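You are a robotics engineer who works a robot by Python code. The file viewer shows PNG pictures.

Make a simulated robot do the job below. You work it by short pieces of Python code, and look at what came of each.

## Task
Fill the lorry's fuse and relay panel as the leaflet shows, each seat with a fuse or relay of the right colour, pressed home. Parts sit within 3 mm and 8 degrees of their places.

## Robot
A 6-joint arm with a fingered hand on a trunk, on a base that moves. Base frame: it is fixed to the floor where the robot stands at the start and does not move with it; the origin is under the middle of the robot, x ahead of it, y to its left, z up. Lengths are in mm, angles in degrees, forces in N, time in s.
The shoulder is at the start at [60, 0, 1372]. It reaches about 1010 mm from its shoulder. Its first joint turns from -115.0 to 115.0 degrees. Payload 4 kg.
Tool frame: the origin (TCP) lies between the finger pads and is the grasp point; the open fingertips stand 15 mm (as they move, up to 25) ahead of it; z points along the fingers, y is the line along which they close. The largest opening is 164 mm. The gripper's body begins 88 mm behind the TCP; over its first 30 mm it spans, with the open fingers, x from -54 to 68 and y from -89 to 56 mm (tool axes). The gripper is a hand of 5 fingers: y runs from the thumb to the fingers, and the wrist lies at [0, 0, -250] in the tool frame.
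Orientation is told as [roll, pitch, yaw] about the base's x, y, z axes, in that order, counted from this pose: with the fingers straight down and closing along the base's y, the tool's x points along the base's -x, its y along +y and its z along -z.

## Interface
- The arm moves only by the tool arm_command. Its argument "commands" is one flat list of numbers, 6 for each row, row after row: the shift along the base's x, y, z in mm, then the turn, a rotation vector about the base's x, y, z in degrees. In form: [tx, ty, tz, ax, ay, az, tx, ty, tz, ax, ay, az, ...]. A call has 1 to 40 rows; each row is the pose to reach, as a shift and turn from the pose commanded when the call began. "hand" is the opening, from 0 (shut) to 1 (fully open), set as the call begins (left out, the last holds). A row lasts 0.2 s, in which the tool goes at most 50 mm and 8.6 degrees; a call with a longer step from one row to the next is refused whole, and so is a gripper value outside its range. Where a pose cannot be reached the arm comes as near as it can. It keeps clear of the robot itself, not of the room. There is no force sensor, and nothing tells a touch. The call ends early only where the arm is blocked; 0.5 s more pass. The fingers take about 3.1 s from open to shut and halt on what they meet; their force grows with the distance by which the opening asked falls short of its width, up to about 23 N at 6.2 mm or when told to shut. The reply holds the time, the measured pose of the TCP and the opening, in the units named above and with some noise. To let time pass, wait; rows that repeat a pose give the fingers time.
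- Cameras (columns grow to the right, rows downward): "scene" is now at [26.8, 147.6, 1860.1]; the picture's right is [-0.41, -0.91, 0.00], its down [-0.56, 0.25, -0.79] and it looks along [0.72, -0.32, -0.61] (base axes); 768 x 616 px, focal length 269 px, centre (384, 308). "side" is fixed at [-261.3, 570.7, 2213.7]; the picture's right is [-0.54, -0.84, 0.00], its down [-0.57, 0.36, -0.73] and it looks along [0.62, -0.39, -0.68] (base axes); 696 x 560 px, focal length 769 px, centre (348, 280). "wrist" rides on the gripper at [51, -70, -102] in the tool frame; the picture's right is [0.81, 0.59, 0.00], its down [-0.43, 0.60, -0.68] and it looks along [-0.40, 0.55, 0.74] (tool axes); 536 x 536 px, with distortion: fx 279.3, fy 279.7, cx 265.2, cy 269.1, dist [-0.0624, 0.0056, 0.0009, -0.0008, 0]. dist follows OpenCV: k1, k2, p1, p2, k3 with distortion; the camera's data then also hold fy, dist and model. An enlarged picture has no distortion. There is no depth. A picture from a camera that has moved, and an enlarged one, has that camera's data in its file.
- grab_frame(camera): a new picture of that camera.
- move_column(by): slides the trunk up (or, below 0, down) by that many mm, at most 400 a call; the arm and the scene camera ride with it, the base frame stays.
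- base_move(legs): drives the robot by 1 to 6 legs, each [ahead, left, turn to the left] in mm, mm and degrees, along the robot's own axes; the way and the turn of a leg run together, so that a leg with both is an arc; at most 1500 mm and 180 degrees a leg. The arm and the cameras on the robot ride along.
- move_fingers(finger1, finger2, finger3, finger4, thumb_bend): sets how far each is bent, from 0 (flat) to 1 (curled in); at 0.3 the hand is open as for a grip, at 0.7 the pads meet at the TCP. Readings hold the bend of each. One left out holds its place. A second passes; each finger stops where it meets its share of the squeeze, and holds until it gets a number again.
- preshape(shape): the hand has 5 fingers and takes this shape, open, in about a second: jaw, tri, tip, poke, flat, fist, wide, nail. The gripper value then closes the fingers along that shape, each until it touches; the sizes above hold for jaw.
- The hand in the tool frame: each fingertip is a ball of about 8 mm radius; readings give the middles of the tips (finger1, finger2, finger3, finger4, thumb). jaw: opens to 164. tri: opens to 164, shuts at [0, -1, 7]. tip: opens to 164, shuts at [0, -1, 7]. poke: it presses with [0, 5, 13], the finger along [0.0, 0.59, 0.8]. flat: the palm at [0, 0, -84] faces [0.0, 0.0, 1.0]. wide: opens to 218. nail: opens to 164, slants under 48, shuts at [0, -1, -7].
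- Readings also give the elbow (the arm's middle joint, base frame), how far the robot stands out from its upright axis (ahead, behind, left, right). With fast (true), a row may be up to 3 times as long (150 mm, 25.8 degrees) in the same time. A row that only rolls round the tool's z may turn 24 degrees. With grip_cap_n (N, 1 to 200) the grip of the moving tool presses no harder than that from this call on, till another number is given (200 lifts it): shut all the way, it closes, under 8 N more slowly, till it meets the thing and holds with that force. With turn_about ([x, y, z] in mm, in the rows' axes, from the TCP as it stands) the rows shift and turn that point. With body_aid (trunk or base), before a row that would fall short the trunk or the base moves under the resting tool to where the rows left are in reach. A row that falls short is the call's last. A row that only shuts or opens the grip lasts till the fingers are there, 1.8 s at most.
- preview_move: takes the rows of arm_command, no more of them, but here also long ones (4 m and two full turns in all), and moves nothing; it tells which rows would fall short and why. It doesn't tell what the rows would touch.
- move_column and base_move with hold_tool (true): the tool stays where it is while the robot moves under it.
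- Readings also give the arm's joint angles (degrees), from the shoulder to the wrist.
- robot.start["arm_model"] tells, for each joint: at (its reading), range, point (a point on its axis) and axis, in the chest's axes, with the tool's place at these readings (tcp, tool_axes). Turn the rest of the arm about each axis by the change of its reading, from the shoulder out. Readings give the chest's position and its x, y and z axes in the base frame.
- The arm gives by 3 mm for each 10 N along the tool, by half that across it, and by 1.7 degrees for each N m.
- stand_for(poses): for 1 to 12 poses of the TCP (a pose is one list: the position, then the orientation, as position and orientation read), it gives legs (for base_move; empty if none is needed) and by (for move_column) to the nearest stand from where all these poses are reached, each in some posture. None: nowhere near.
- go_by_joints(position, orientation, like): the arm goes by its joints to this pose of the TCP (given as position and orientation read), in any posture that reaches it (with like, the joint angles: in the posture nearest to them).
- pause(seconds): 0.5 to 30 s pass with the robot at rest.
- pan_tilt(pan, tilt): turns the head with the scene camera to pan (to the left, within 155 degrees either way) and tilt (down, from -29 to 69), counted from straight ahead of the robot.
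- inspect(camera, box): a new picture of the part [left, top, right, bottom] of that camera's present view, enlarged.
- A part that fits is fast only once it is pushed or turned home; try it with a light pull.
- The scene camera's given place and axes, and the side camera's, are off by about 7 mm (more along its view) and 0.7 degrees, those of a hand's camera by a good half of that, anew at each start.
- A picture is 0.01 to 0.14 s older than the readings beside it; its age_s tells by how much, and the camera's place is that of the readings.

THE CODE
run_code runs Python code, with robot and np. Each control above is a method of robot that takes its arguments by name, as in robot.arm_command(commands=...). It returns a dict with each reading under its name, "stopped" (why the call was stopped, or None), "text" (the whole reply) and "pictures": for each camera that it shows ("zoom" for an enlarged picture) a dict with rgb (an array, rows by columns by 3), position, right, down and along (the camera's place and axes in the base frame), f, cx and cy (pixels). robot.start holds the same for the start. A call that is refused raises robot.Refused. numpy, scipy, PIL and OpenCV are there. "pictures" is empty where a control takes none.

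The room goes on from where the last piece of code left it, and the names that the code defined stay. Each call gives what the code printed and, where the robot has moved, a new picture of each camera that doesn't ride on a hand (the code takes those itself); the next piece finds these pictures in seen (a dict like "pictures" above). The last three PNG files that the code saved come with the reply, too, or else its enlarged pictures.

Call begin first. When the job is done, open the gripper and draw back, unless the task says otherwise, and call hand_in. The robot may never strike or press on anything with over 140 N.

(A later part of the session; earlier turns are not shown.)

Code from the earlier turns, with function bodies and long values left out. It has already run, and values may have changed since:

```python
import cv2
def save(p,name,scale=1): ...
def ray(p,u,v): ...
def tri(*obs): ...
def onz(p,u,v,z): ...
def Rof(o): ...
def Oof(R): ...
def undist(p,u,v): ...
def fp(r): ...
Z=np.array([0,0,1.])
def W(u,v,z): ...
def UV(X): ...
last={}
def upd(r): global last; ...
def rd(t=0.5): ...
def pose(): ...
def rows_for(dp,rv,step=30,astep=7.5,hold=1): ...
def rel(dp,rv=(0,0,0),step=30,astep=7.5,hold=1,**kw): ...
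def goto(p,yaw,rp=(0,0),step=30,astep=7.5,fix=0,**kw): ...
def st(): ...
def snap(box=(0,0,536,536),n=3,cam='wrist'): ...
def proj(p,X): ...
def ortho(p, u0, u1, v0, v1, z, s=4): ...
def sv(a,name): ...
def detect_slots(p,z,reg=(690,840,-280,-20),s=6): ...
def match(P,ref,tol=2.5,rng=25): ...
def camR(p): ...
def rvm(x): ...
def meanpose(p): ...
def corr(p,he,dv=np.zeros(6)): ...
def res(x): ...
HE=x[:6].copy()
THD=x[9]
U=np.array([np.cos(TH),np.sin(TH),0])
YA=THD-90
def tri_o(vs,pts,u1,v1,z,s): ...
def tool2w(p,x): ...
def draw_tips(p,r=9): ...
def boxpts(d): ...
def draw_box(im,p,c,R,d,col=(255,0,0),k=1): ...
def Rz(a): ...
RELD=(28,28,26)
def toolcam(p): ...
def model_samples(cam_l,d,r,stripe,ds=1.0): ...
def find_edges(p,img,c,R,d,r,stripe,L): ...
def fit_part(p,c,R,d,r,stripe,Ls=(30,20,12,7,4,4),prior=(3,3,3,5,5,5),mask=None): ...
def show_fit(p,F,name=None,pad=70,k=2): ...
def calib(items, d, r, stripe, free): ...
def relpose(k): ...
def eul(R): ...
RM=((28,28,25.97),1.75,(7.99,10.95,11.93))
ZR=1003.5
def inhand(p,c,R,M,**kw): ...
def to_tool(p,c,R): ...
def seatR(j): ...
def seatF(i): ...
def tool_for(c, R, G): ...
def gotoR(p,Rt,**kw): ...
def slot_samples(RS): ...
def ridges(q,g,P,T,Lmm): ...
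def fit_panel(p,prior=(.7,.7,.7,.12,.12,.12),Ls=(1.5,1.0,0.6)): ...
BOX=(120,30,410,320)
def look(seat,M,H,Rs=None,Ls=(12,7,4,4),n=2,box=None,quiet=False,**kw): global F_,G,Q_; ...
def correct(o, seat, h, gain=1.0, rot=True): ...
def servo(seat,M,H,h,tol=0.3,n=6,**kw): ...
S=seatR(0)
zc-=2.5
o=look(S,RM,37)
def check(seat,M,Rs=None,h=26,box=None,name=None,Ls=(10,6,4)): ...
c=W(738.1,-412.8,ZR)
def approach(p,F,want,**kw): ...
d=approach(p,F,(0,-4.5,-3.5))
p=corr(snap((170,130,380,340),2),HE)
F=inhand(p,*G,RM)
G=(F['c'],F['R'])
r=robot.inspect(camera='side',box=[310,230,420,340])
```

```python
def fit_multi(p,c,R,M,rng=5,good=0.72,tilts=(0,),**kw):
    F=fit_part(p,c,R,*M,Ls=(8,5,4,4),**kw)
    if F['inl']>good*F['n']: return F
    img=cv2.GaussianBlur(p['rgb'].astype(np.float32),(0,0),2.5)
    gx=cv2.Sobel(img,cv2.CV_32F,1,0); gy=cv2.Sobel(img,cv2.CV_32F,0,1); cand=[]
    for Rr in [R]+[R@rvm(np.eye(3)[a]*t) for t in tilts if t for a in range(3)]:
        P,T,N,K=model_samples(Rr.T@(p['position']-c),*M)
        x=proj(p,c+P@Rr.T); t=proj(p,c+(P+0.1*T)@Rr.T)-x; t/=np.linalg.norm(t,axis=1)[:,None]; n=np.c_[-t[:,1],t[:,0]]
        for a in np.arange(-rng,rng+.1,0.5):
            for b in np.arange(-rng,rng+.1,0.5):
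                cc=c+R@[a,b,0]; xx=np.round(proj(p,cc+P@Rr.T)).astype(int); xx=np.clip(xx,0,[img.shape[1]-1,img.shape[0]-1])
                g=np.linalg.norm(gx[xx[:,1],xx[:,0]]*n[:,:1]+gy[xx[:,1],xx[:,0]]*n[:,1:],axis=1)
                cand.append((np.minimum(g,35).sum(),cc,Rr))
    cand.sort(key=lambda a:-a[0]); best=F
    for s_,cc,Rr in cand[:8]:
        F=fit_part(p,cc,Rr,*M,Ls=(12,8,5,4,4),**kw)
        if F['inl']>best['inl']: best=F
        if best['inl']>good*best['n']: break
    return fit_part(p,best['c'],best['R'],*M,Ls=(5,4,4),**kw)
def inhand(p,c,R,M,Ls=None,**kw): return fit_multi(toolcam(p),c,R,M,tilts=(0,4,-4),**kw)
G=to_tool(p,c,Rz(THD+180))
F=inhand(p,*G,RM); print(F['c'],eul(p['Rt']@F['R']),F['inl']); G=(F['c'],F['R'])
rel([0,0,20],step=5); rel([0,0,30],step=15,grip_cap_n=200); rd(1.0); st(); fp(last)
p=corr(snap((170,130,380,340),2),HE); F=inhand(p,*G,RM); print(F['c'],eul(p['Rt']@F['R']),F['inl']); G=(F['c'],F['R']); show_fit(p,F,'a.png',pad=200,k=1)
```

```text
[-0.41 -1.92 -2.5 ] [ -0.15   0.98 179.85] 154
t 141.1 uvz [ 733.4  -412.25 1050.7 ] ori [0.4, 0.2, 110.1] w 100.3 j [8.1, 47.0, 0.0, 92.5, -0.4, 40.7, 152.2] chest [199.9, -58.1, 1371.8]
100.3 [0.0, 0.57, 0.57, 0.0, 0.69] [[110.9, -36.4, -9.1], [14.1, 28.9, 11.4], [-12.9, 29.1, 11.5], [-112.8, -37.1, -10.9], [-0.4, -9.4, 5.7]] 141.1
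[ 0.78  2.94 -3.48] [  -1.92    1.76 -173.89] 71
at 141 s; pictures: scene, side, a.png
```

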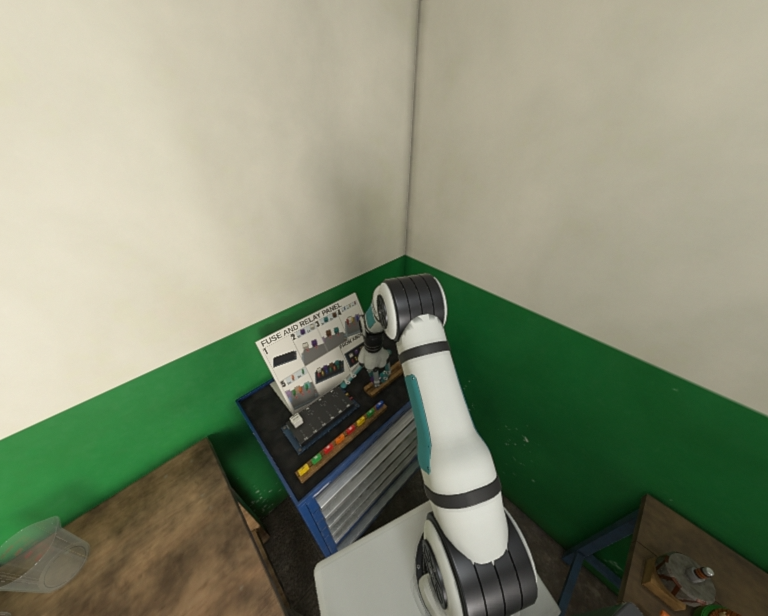

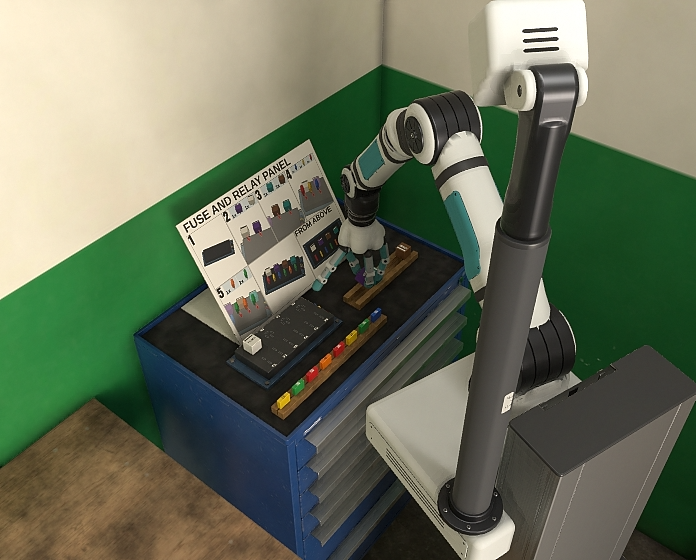

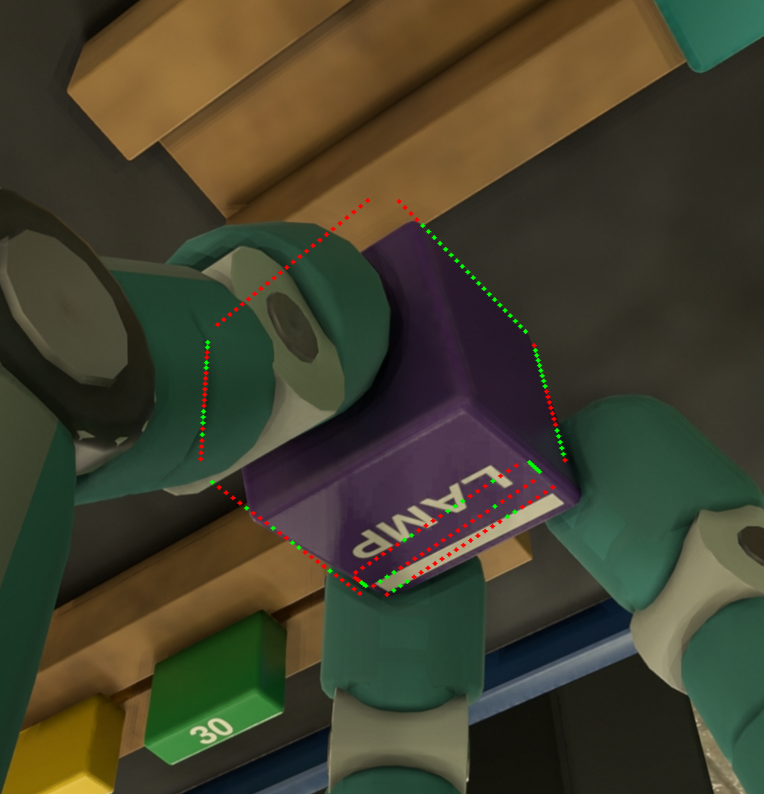

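```python
q=toolcam(p); best=None
Rn0=to_tool(p,c,Rz(THD+180))[1]
for tl in (-30,-25,-20,-15,-10):
  for y in (8,12,15):
    for sgn in (1,-1):
      F=fit_part(q,np.array([0,y,-1.]),rvm([sgn*tl,0,0])@Rn0,*RM,Ls=(25,15,8,4,4))
      if best is None or F['inl']>best['inl']: best=F
F=best; print(F['c'],eul(p['Rt']@F['R']),F['inl']); show_fit(p,F,'a.png',pad=200,k=1)
rd(2); fp(last)
r=robot.inspect(camera='side',box=[330,240,400,310]); save(r['pictures']['zoom'],'b.png',1.2)
```

```text
[-0.34 11.92 -0.21] [   0.     18.11 -179.74] 152
100.3 [0.0, 0.57, 0.57, 0.0, 0.69] [[110.9, -36.4, -9.1], [14.1, 28.9, 11.4], [-12.9, 29.1, 11.5], [-112.8, -37.1, -10.9], [-0.4, -9.4, 5.7]] 143.1
at 143 s; pictures: scene, side, a.png, b.png
```

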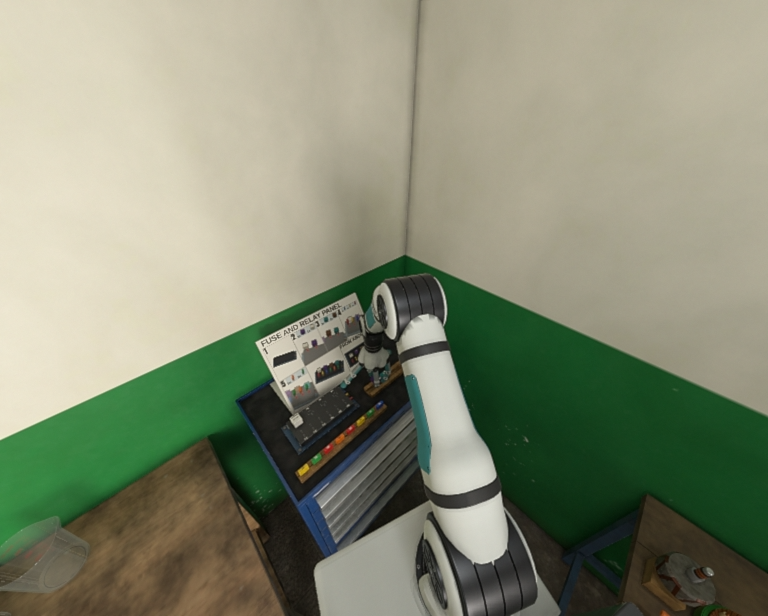

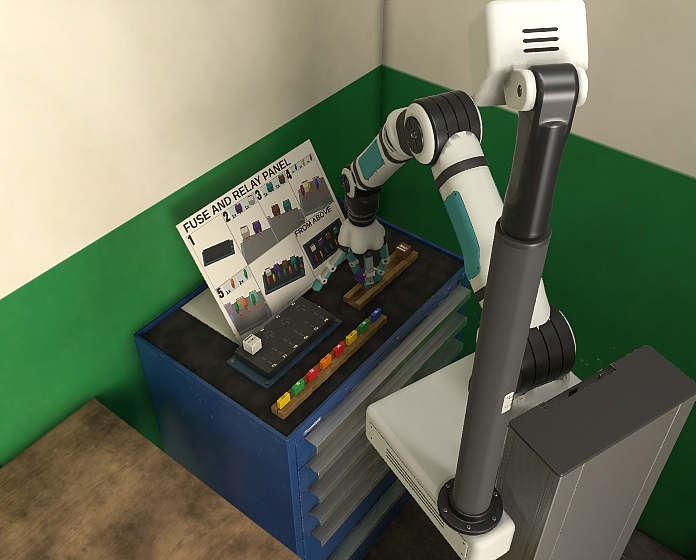

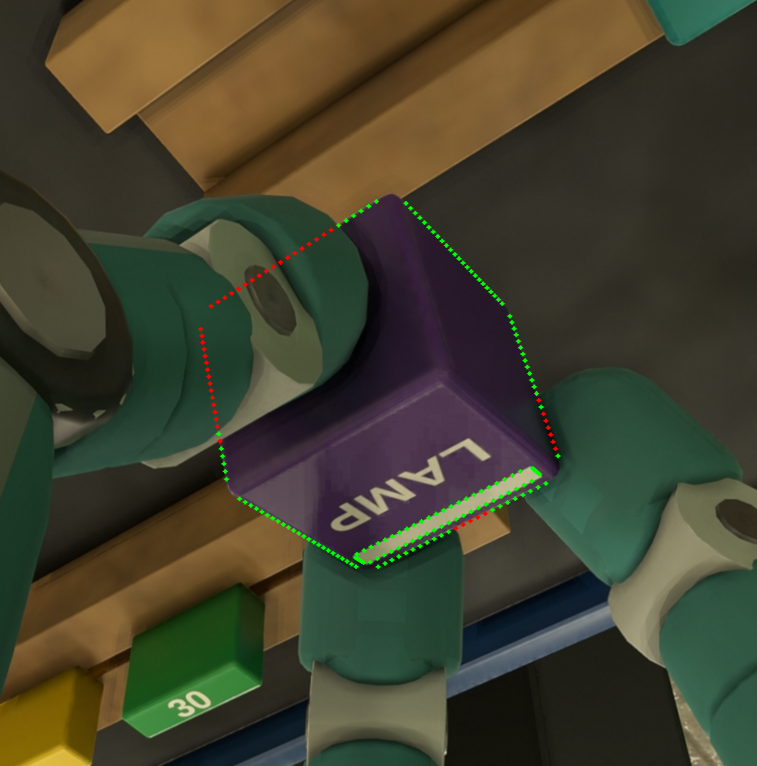

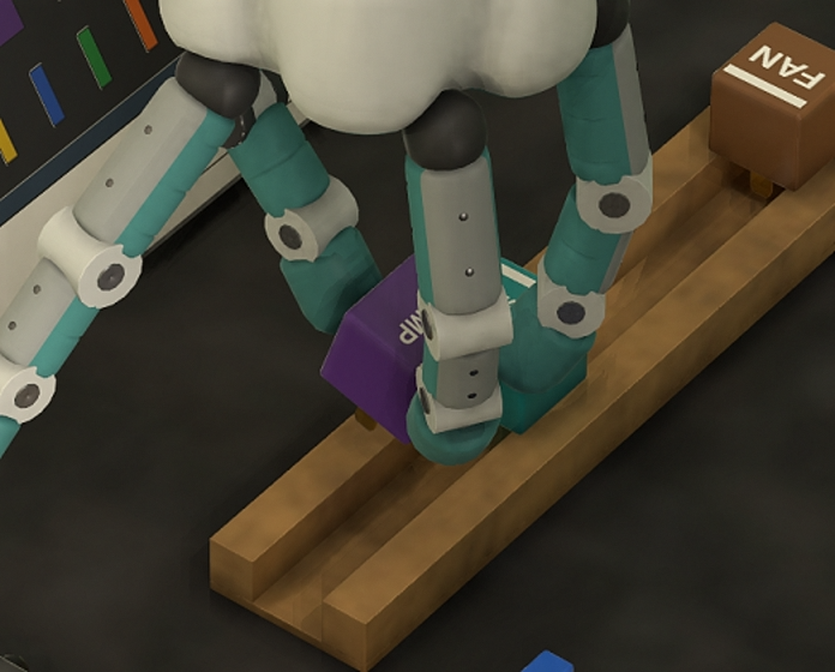

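```python
G=(F['c'],F['R'])
rel([0,0,30]); goto(W(730,-470,1090),YA-90,astep=6); fp(last)
cr=W(738.7,-529,ZR)
tp,tR=tool_for(cr+Z*70,Rz(THD),G); print(UV(tp),Oof(tR))
goto(tp+Z*10,YA,astep=6); gotoR(tp,tR,astep=5); st()
tp,tR=tool_for(cr+Z*18,Rz(THD),G); gotoR(tp,tR,step=15); rd(); st(); fp(last)
def look_rack(ref,seat):
    global G
    p=corr(snap((130,70,400,340),2),HE); F=inhand(p,*G,RM); G=(F['c'],F['R'])
    cw=p['tt']+p['Rt']@G[0]; Rw=p['Rt']@G[1]
    Fr=fit_multi(p,*relpose(ref),RM); print('ref',UV(Fr['c']-relpose(ref)[0]),Fr['inl'],'top',UV(cw-seat),'pins',UV(cw+Rw@[0,0,-37]-seat),eul(Rw),F['inl'],G[0])
    return p,cw,Rw
p,cw,Rw=look_rack('teal',cr); save(p,'a.png')
r=robot.inspect(camera='side',box=[350,225,430,300]); save(r['pictures']['zoom'],'b.png',1.2)
```

```text
100.4 [0.0, 0.56, 0.57, 0.0, 0.69] [[110.9, -36.4, -9.1], [15.4, 29.0, 11.8], [-12.9, 29.1, 11.5], [-112.8, -37.1, -10.9], [-0.4, -9.4, 5.7]] 147.4
[ 727.46 -528.67 1069.52] [ 18.47   0.11 -70.11]
t 152.5 uvz [ 728.91 -528.59 1069.8 ] ori [18.4, 0.1, -69.9] w 100.4 j [22.6, 45.8, 0.0, 93.5, 25.8, 29.5, -63.8] chest [200.3, -58.7, 1372.1]
t 154.2 uvz [ 725.5  -529.49 1017.2 ] ori [18.3, 0.2, -70.0] w 100.4 j [22.8, 51.8, 0.0, 92.0, 29.8, 25.7, -68.5] chest [200.3, -58.8, 1372.1]
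100.4 [0.0, 0.56, 0.57, 0.0, 0.69] [[110.9, -36.4, -9.1], [15.4, 29.0, 11.8], [-12.9, 29.1, 11.5], [-112.8, -37.1, -10.9], [0.5, -8.4, 5.8]] 154.2
ref [ 0.22 -0.04  0.3 ] 188 top [-2.43 -0.45 19.01] pins [ -2.3   -0.38 -17.99] [ 0.1  -0.21  0.22] 153 [-0.31 12.06 -0.31]
at 154 s; pictures: scene, side, a.png, b.png
```

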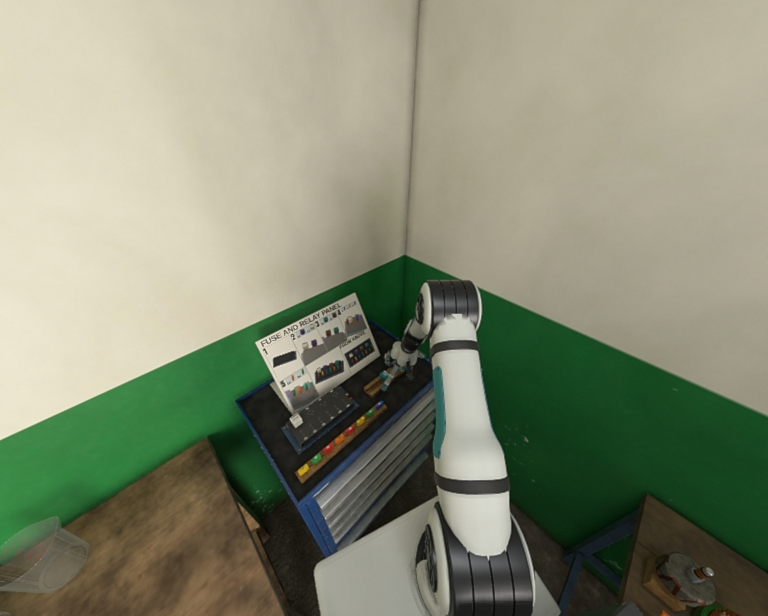

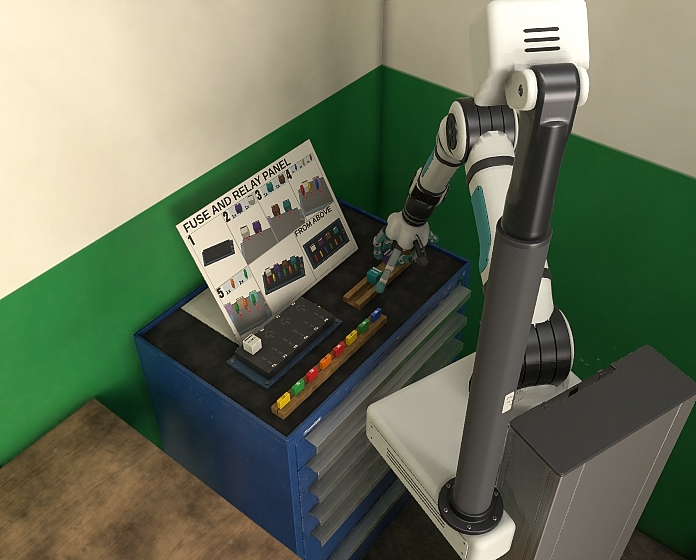

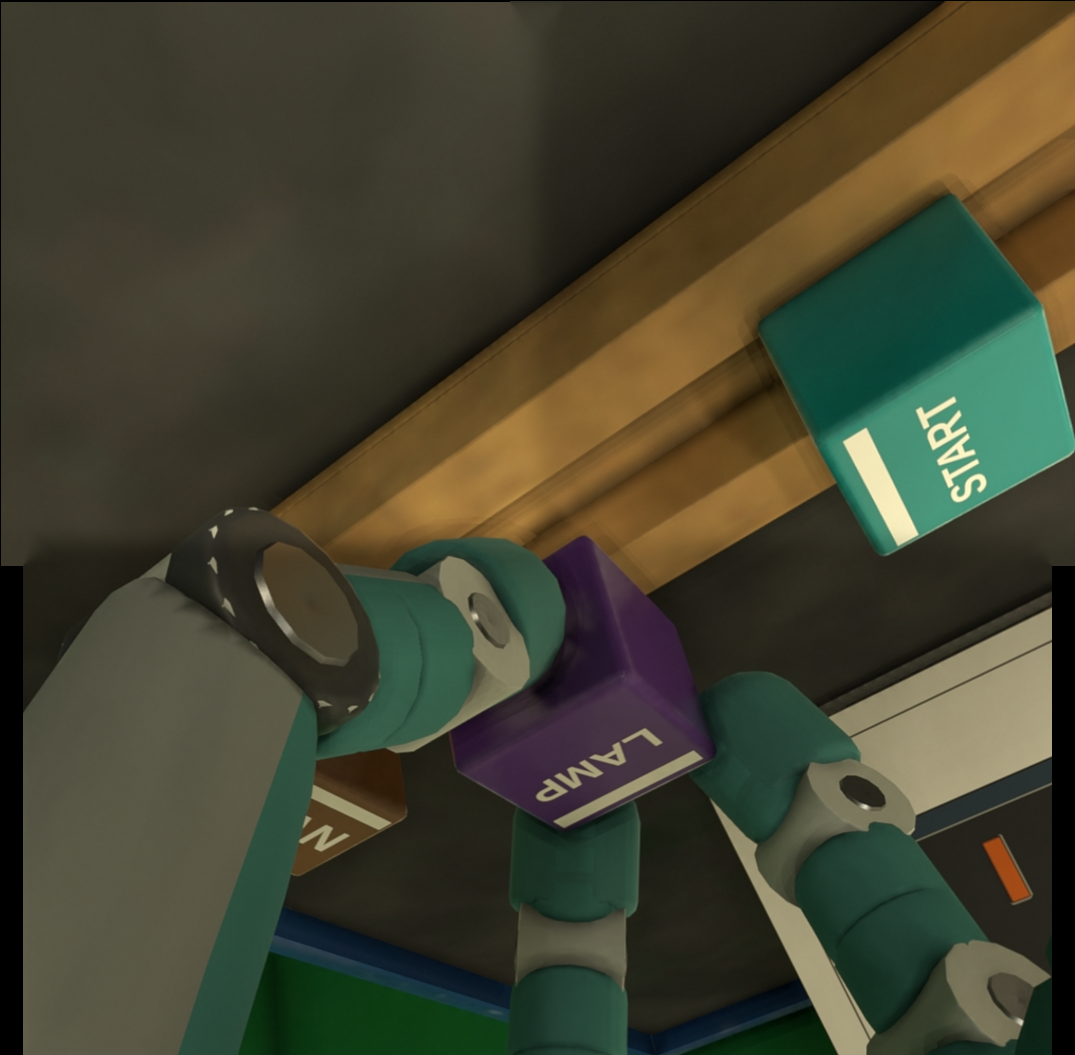

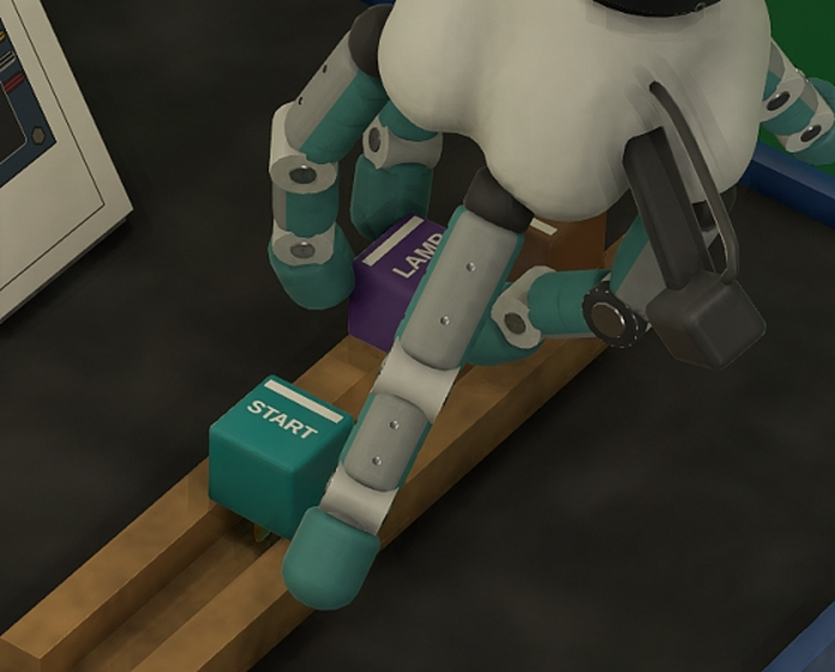

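```python
d=cr-cw; rel(d*[1,1,0]+0.2*U-Z*5.5,hold=2); rd(); p,cw,Rw=look_rack('teal',cr)
d=cr-cw; rel(d*[.5,.5,0]-Z*6,step=3,hold=2); rd(); p,cw,Rw=look_rack('teal',cr)
d=cr-cw
if abs(eul(Rw)[:2]).max()<2 and d[2]>-9:
    rel(Z*(d[2]+0.2),step=3,hold=2); rd(); p,cw,Rw=look_rack('teal',cr)
save(p,'a.png')
r=robot.inspect(camera='side',box=[350,225,430,300]); save(r['pictures']['zoom'],'b.png',1.2)
```

```text
ref [-0.18  0.39 -0.02] 181 top [ 0.08  1.34 12.93] pins [  0.15   1.42 -24.07] [ 0.12 -0.11  0.11] 154 [-0.33 12.12 -0.26]
ref [-0.35  0.08 -0.04] 158 top [ 0.39 -0.21  6.98] pins [  0.29  -0.23 -30.02] [-0.04  0.16 -0.14] 154 [-0.27 12.19 -0.24]
ref [ 0.14  0.07 -0.04] 144 top [ 0.64 -0.48  0.07] pins [  0.62  -0.61 -36.93] [-0.21  0.03 -0.08] 150 [-0.19 12.22 -0.43]
at 159 s; pictures: scene, side, a.png, b.png
```

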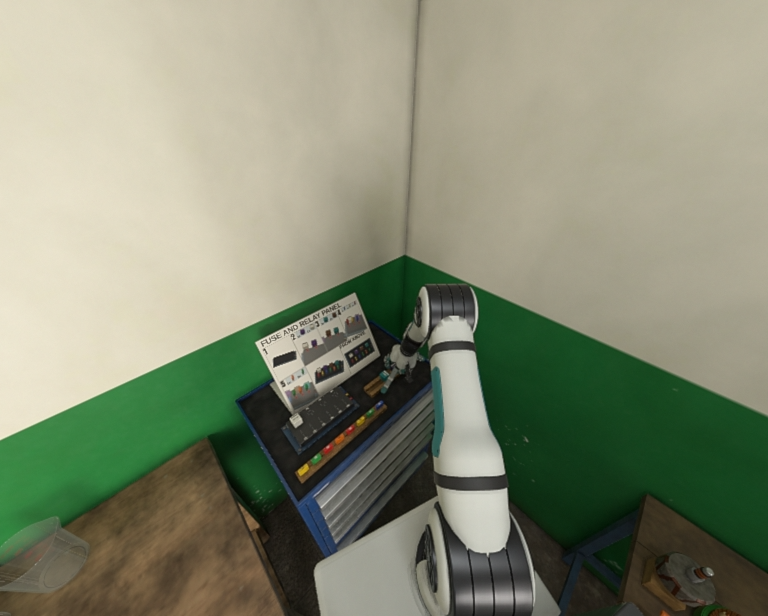

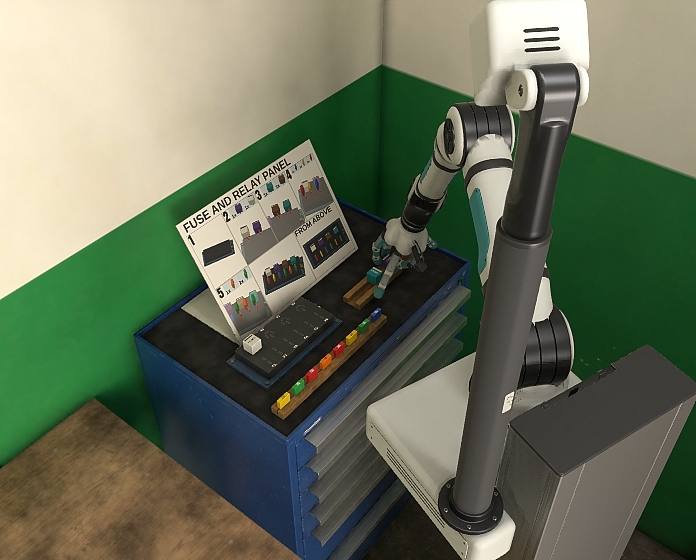

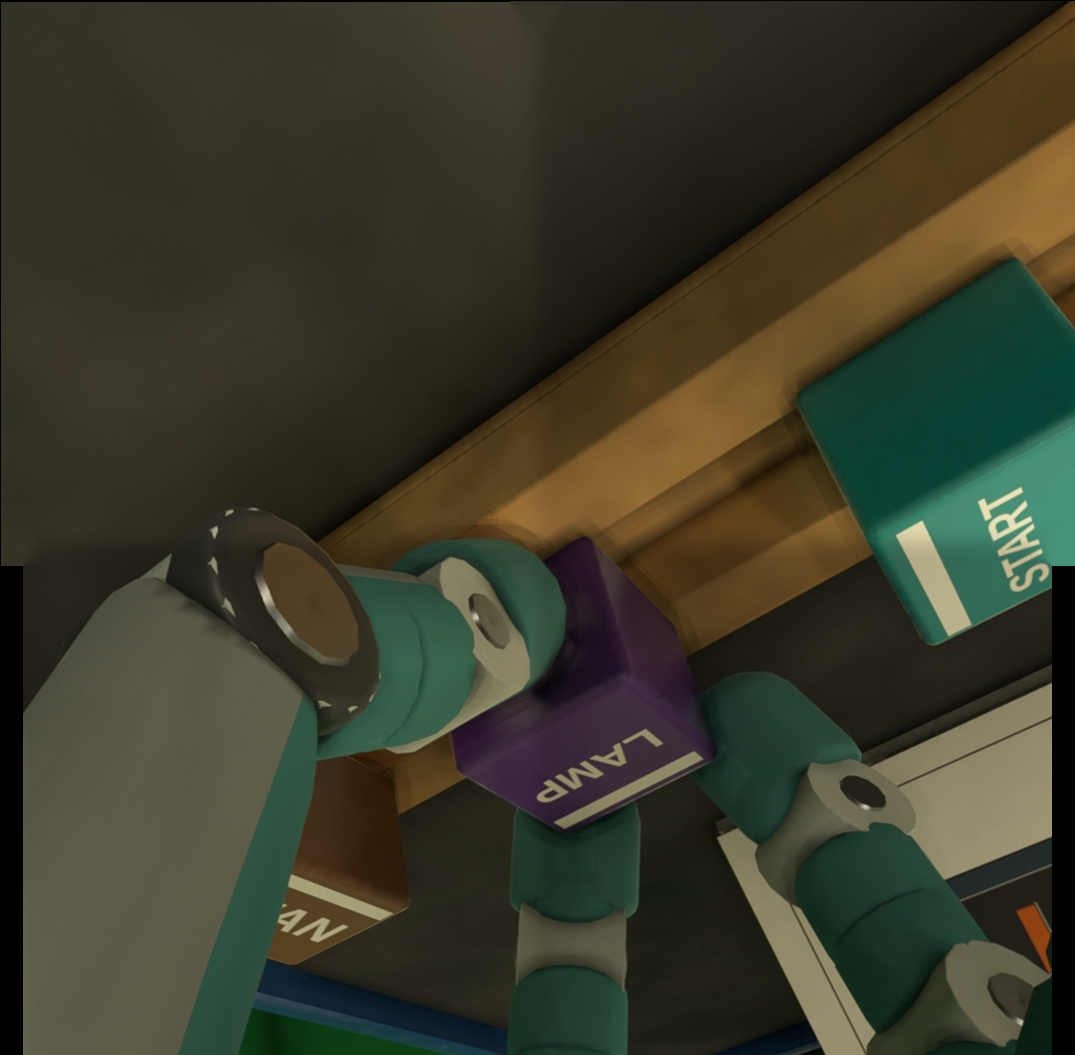

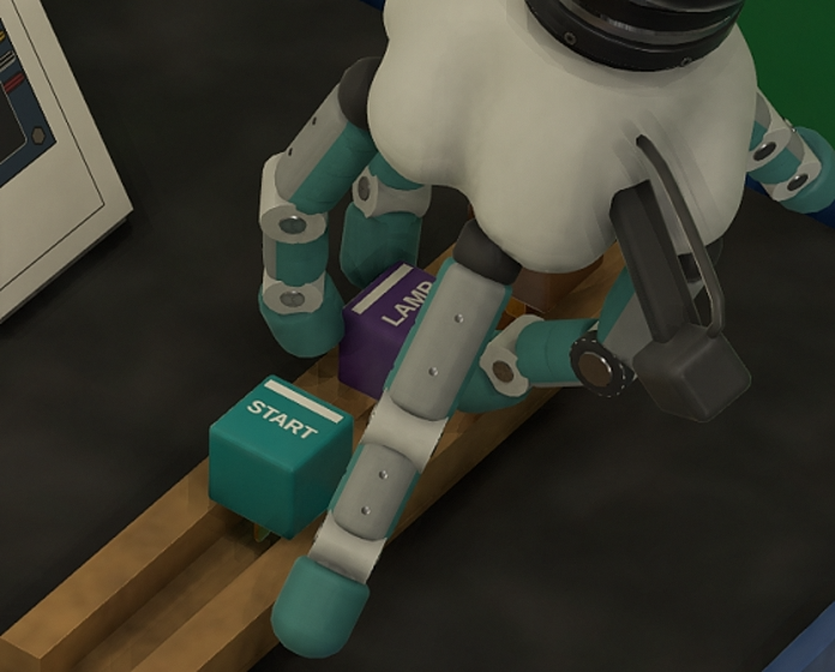

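```python
rel([0,0,0],hold=3,grip_cap_n=5); fp(last)
r=upd(robot.move_fingers(finger2=0.52,finger3=0.52,thumb_bend=0.68)); fp(last)
r=upd(robot.move_fingers(thumb_bend=0.63)); fp(last); rd(0.5); fp(last)
p=corr(snap((130,70,400,340),2),HE); F=fit_multi(p,cr,Rz(THD),RM); print(UV(F['c']),eul(F['R']),F['inl']); save(p,'a.png')
```

```text
100.5 [0.0, 0.57, 0.57, 0.0, 0.69] [[110.9, -36.4, -9.1], [15.4, 29.0, 11.8], [-12.9, 29.1, 11.5], [-112.8, -37.1, -10.9], [0.6, -11.4, 6.3]] 159.6
100.1 [0.0, 0.54, 0.55, 0.0, 0.68] [[110.9, -36.4, -9.1], [20.3, 30.6, 12.6], [-20.7, 30.4, 12.1], [-112.8, -37.1, -10.9], [0.2, -12.5, 6.5]] 160.8
99.0 [0.0, 0.52, 0.53, 0.0, 0.65] [[110.9, -36.4, -9.1], [24.6, 34.3, 12.1], [-23.9, 32.7, 11.4], [-112.8, -37.1, -10.9], [-0.6, -17.7, 7.3]] 162.1
98.6 [0.0, 0.51, 0.52, 0.0, 0.64] [[110.9, -36.4, -9.1], [26.3, 35.2, 12.1], [-24.8, 34.8, 11.6], [-112.8, -37.1, -10.9], [-0.6, -20.4, 7.1]] 162.6
[ 738.94 -531.12 1003.33] [-0.18 -0.07 -4.41] 170
at 163 s; pictures: scene, side, a.png
```

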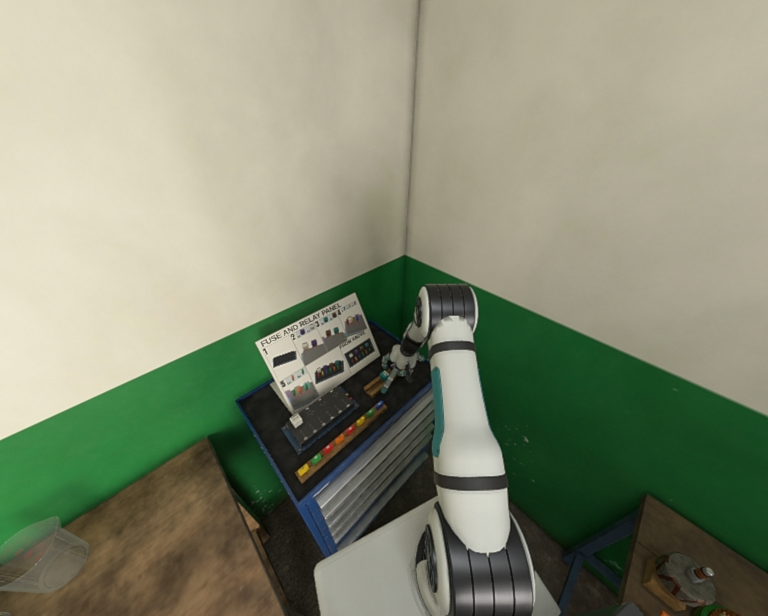

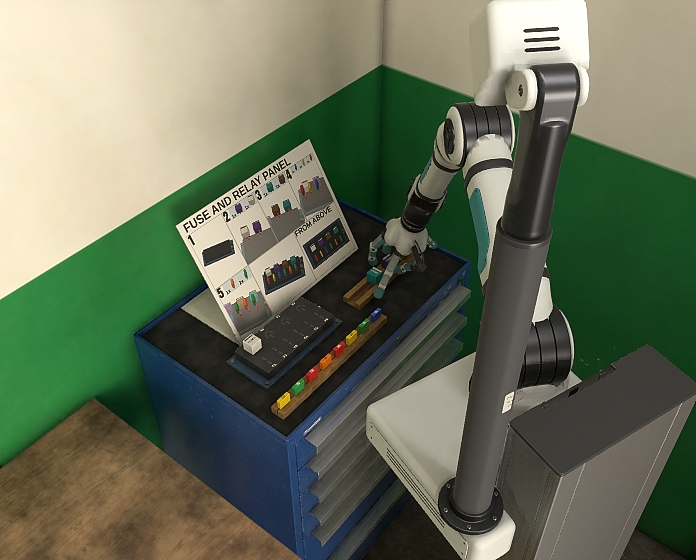

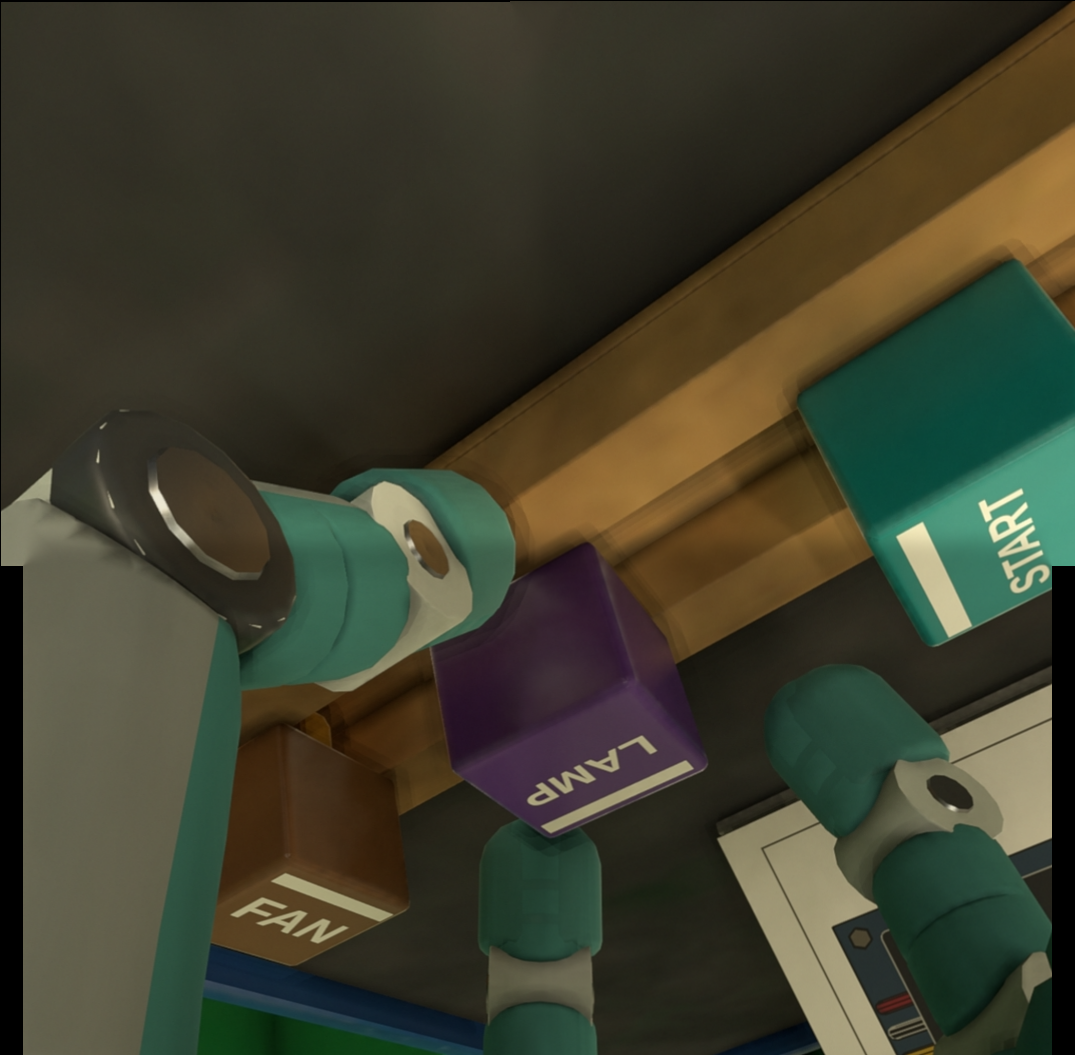

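```python
cp,Rp=F['c'].copy(),F['R'].copy()
rel([0,0,45],step=12,grip_cap_n=200)
def pick_hover(c,Rp,yaw,M,want,hand,h=30):
    Rt=Rof([0,0,yaw]); t=c-Rt@np.array(want,float)
    goto(t+Z*(h+35),yaw,hand=hand); goto(t+Z*h,yaw,fix=1); rd(); st()
    p=corr(snap((150,90,380,320),2),HE); F=fit_multi(p,c,Rp,M); print('part',UV(F['c']),eul(F['R']),F['inl'],F['n'],'tool',to_tool(p,F['c'],F['R'])[0])
    return p,F
def pick_down(p,F,M,want,grip,cap=6):
    global G
    d=approach(p,F,want); rel(d*[1,1,0.3],step=10); rel(Z*d[2]*0.7,step=10); rd()
    p=corr(snap((170,130,380,340),2),HE); F=fit_multi(p,F['c'],F['R'],M); G=to_tool(p,F['c'],F['R']); print('before',G[0],F['inl']); fp(last)
    upd(robot.arm_command(commands=[0,0,0,0,0,0]*3,hand=grip,grip_cap_n=cap)); rd(1.5); fp(last)
    return held(M)
def held(M,name='a.png'):
    global G
    p=corr(snap((170,130,380,340),2),HE); F=inhand(p,*G,M); G=(F['c'],F['R']); print('held',F['c'],eul(p['Rt']@F['R']),F['inl'],F['n']); show_fit(p,F,name,pad=200,k=1); return p,F
p,F=pick_hover(cp,Rp,YA-4.4,RM,(0,-4.8,-3.5),0.33)
assert F['inl']>130
p,F=pick_down(p,F,RM,(0,-4.8,-3.5),0.10)
```

```text
t 167.2 uvz [ 744.95 -529.78 1028.8 ] ori [-0.1, 0.1, -74.5] w 53.2 j [17.1, 58.5, 0.0, 73.6, 0.2, 47.9, -32.6] chest [200.6, -58.6, 1372.1]
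part [ 739.74 -530.5  1003.47] [-0.21 -0.22 -4.21] 170 198 tool [-0.75 -5.15 25.47]
before [-0.02 -5.   -2.93] 190
53.2 [0.0, 0.57, 0.57, 0.0, 0.57] [[110.9, -36.4, -9.1], [21.2, 29.0, 7.3], [-21.3, 27.7, 7.2], [-112.8, -37.1, -10.9], [0.2, -35.3, 6.8]] 169.2
31.2 [0.27, 0.64, 0.64, 0.27, 0.63] [[88.6, -29.1, 4.8], [13.3, 18.6, 5.3], [-11.3, 17.6, 5.2], [-88.4, -29.0, 4.4], [0.1, -23.4, 5.8]] 172.4
held [-0.05 -2.51 -3.8 ] [-0.19  3.46 -3.43] 174 198
at 172 s; pictures: scene, side, a.png
```

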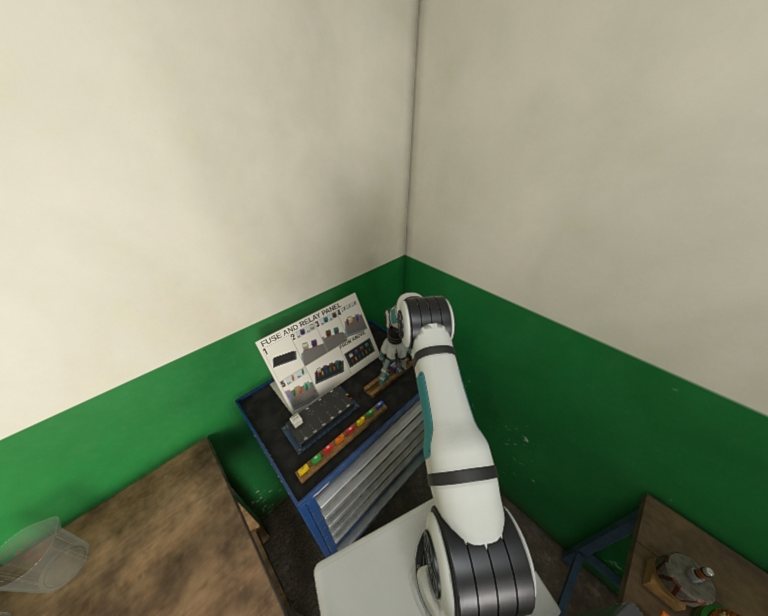

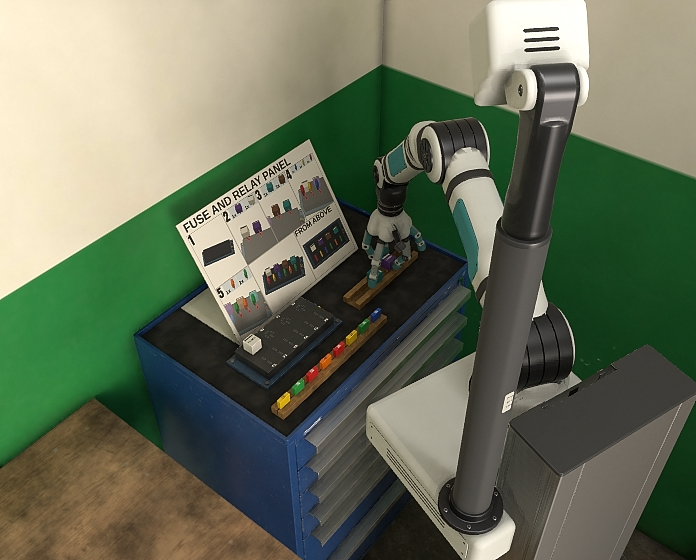

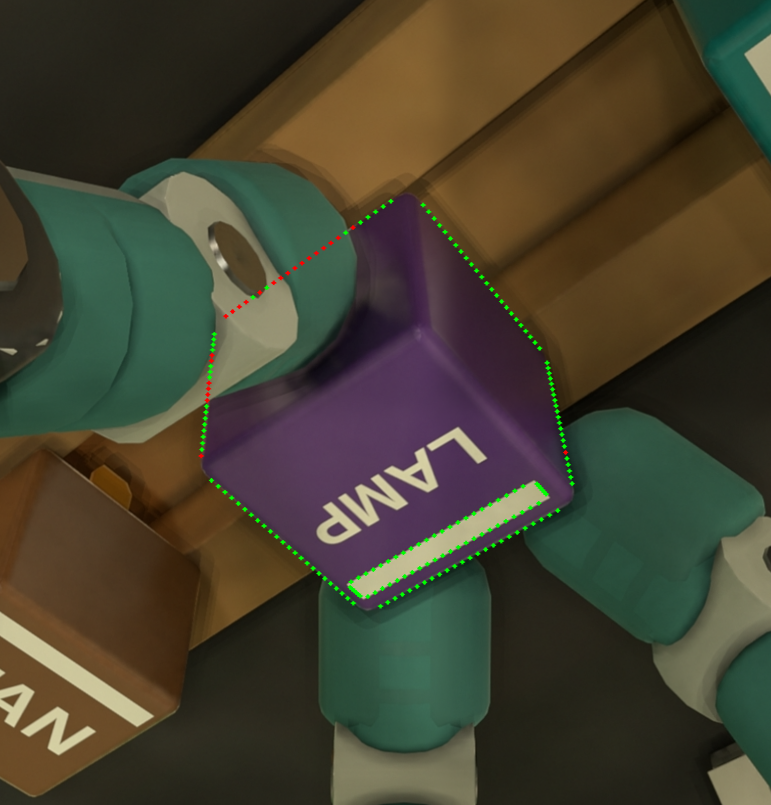

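```python
def lift(M):
    rel([0,0,20],step=5); rel([0,0,30],step=15,grip_cap_n=200); rd(1.0); fp(last); return held(M)
def carry(S,Hb,Rs=None,mid=None):
    Rs=Rz(THD) if Rs is None else Rs
    tp,tR=tool_for(S+Z*(Hb+65),Rs,G); print('target',UV(tp),Oof(tR))
    p0,_=pose(); rel([0,0,max(0,tp[2]+10-p0[2])])
    gotoR(tp-40*U+10*Z,tR); gotoR(tp,tR)
    tp,tR=tool_for(S+Z*(Hb+30),Rs,G); gotoR(tp,tR,step=15); rd(); st()
def servo(seat,M,H,h,tol=0.3,n=7,**kw):
    for i in range(n):
        o=look(seat,M,H,**kw); d=UV(o['pin']-seat)
        assert F_['inl']>0.5*F_['n'] and Q_['pf']['slots']>=3
        if np.hypot(*d[:2])<tol and abs(d[2]-h)<0.8 and np.linalg.norm(o['e'])<0.8: break
        if i<n-1:
            big=abs(d[2]-h)>2 or np.hypot(*d[:2])>1.2
            correct(o,seat,h,gain=1.0 if big else 0.6,rot=np.linalg.norm(o['e'])>0.5); rd()
    return o
p,F=lift(RM)
assert F['inl']>130
S=seatR(1); carry(S,26); o=servo(S,RM,37,2.5)
save(Q_,'b.png')
r=robot.inspect(camera='side',box=[235,290,315,365]); save(r['pictures']['zoom'],'c.png',1.2)
```

```text
30.5 [0.27, 0.66, 0.67, 0.27, 0.62] [[89.1, -29.8, 4.7], [9.5, 14.8, 4.6], [-9.1, 14.9, 3.9], [-88.4, -28.7, 4.9], [-0.2, -21.8, 5.9]] 175.6
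held [-0.27 -4.17 -4.86] [-0.72 -1.43 -4.66] 157 198
target [ 805.8  -173.39 1080.19] [ -1.47   0.86 -69.86]
t 182.3 uvz [ 805.86 -172.43 1044.3 ] ori [-1.7, 1.0, -69.8] w 30.0 j [-16.3, 49.1, 0.0, 89.5, 1.2, 43.1, -4.8] chest [200.4, -58.3, 1372.3]
top [-0.47  0.96 55.46] pins [-1.04  1.45 18.46] rot [0.76 0.88 0.15] | G [-0.24 -4.93 -4.61] inl 153 slots 11 rms 0.30 0.09 tcpz 1044.9 w 30.0
top [-0.28  0.26 39.93] pins [-0.05  0.13  2.93] rot [-0.21 -0.36 -0.01] | G [-0.17 -4.91 -4.67] inl 148 slots 11 rms 0.31 0.11 tcpz 1029.4 w 30.2
at 184 s; pictures: scene, side, a.png, b.png, c.png
```

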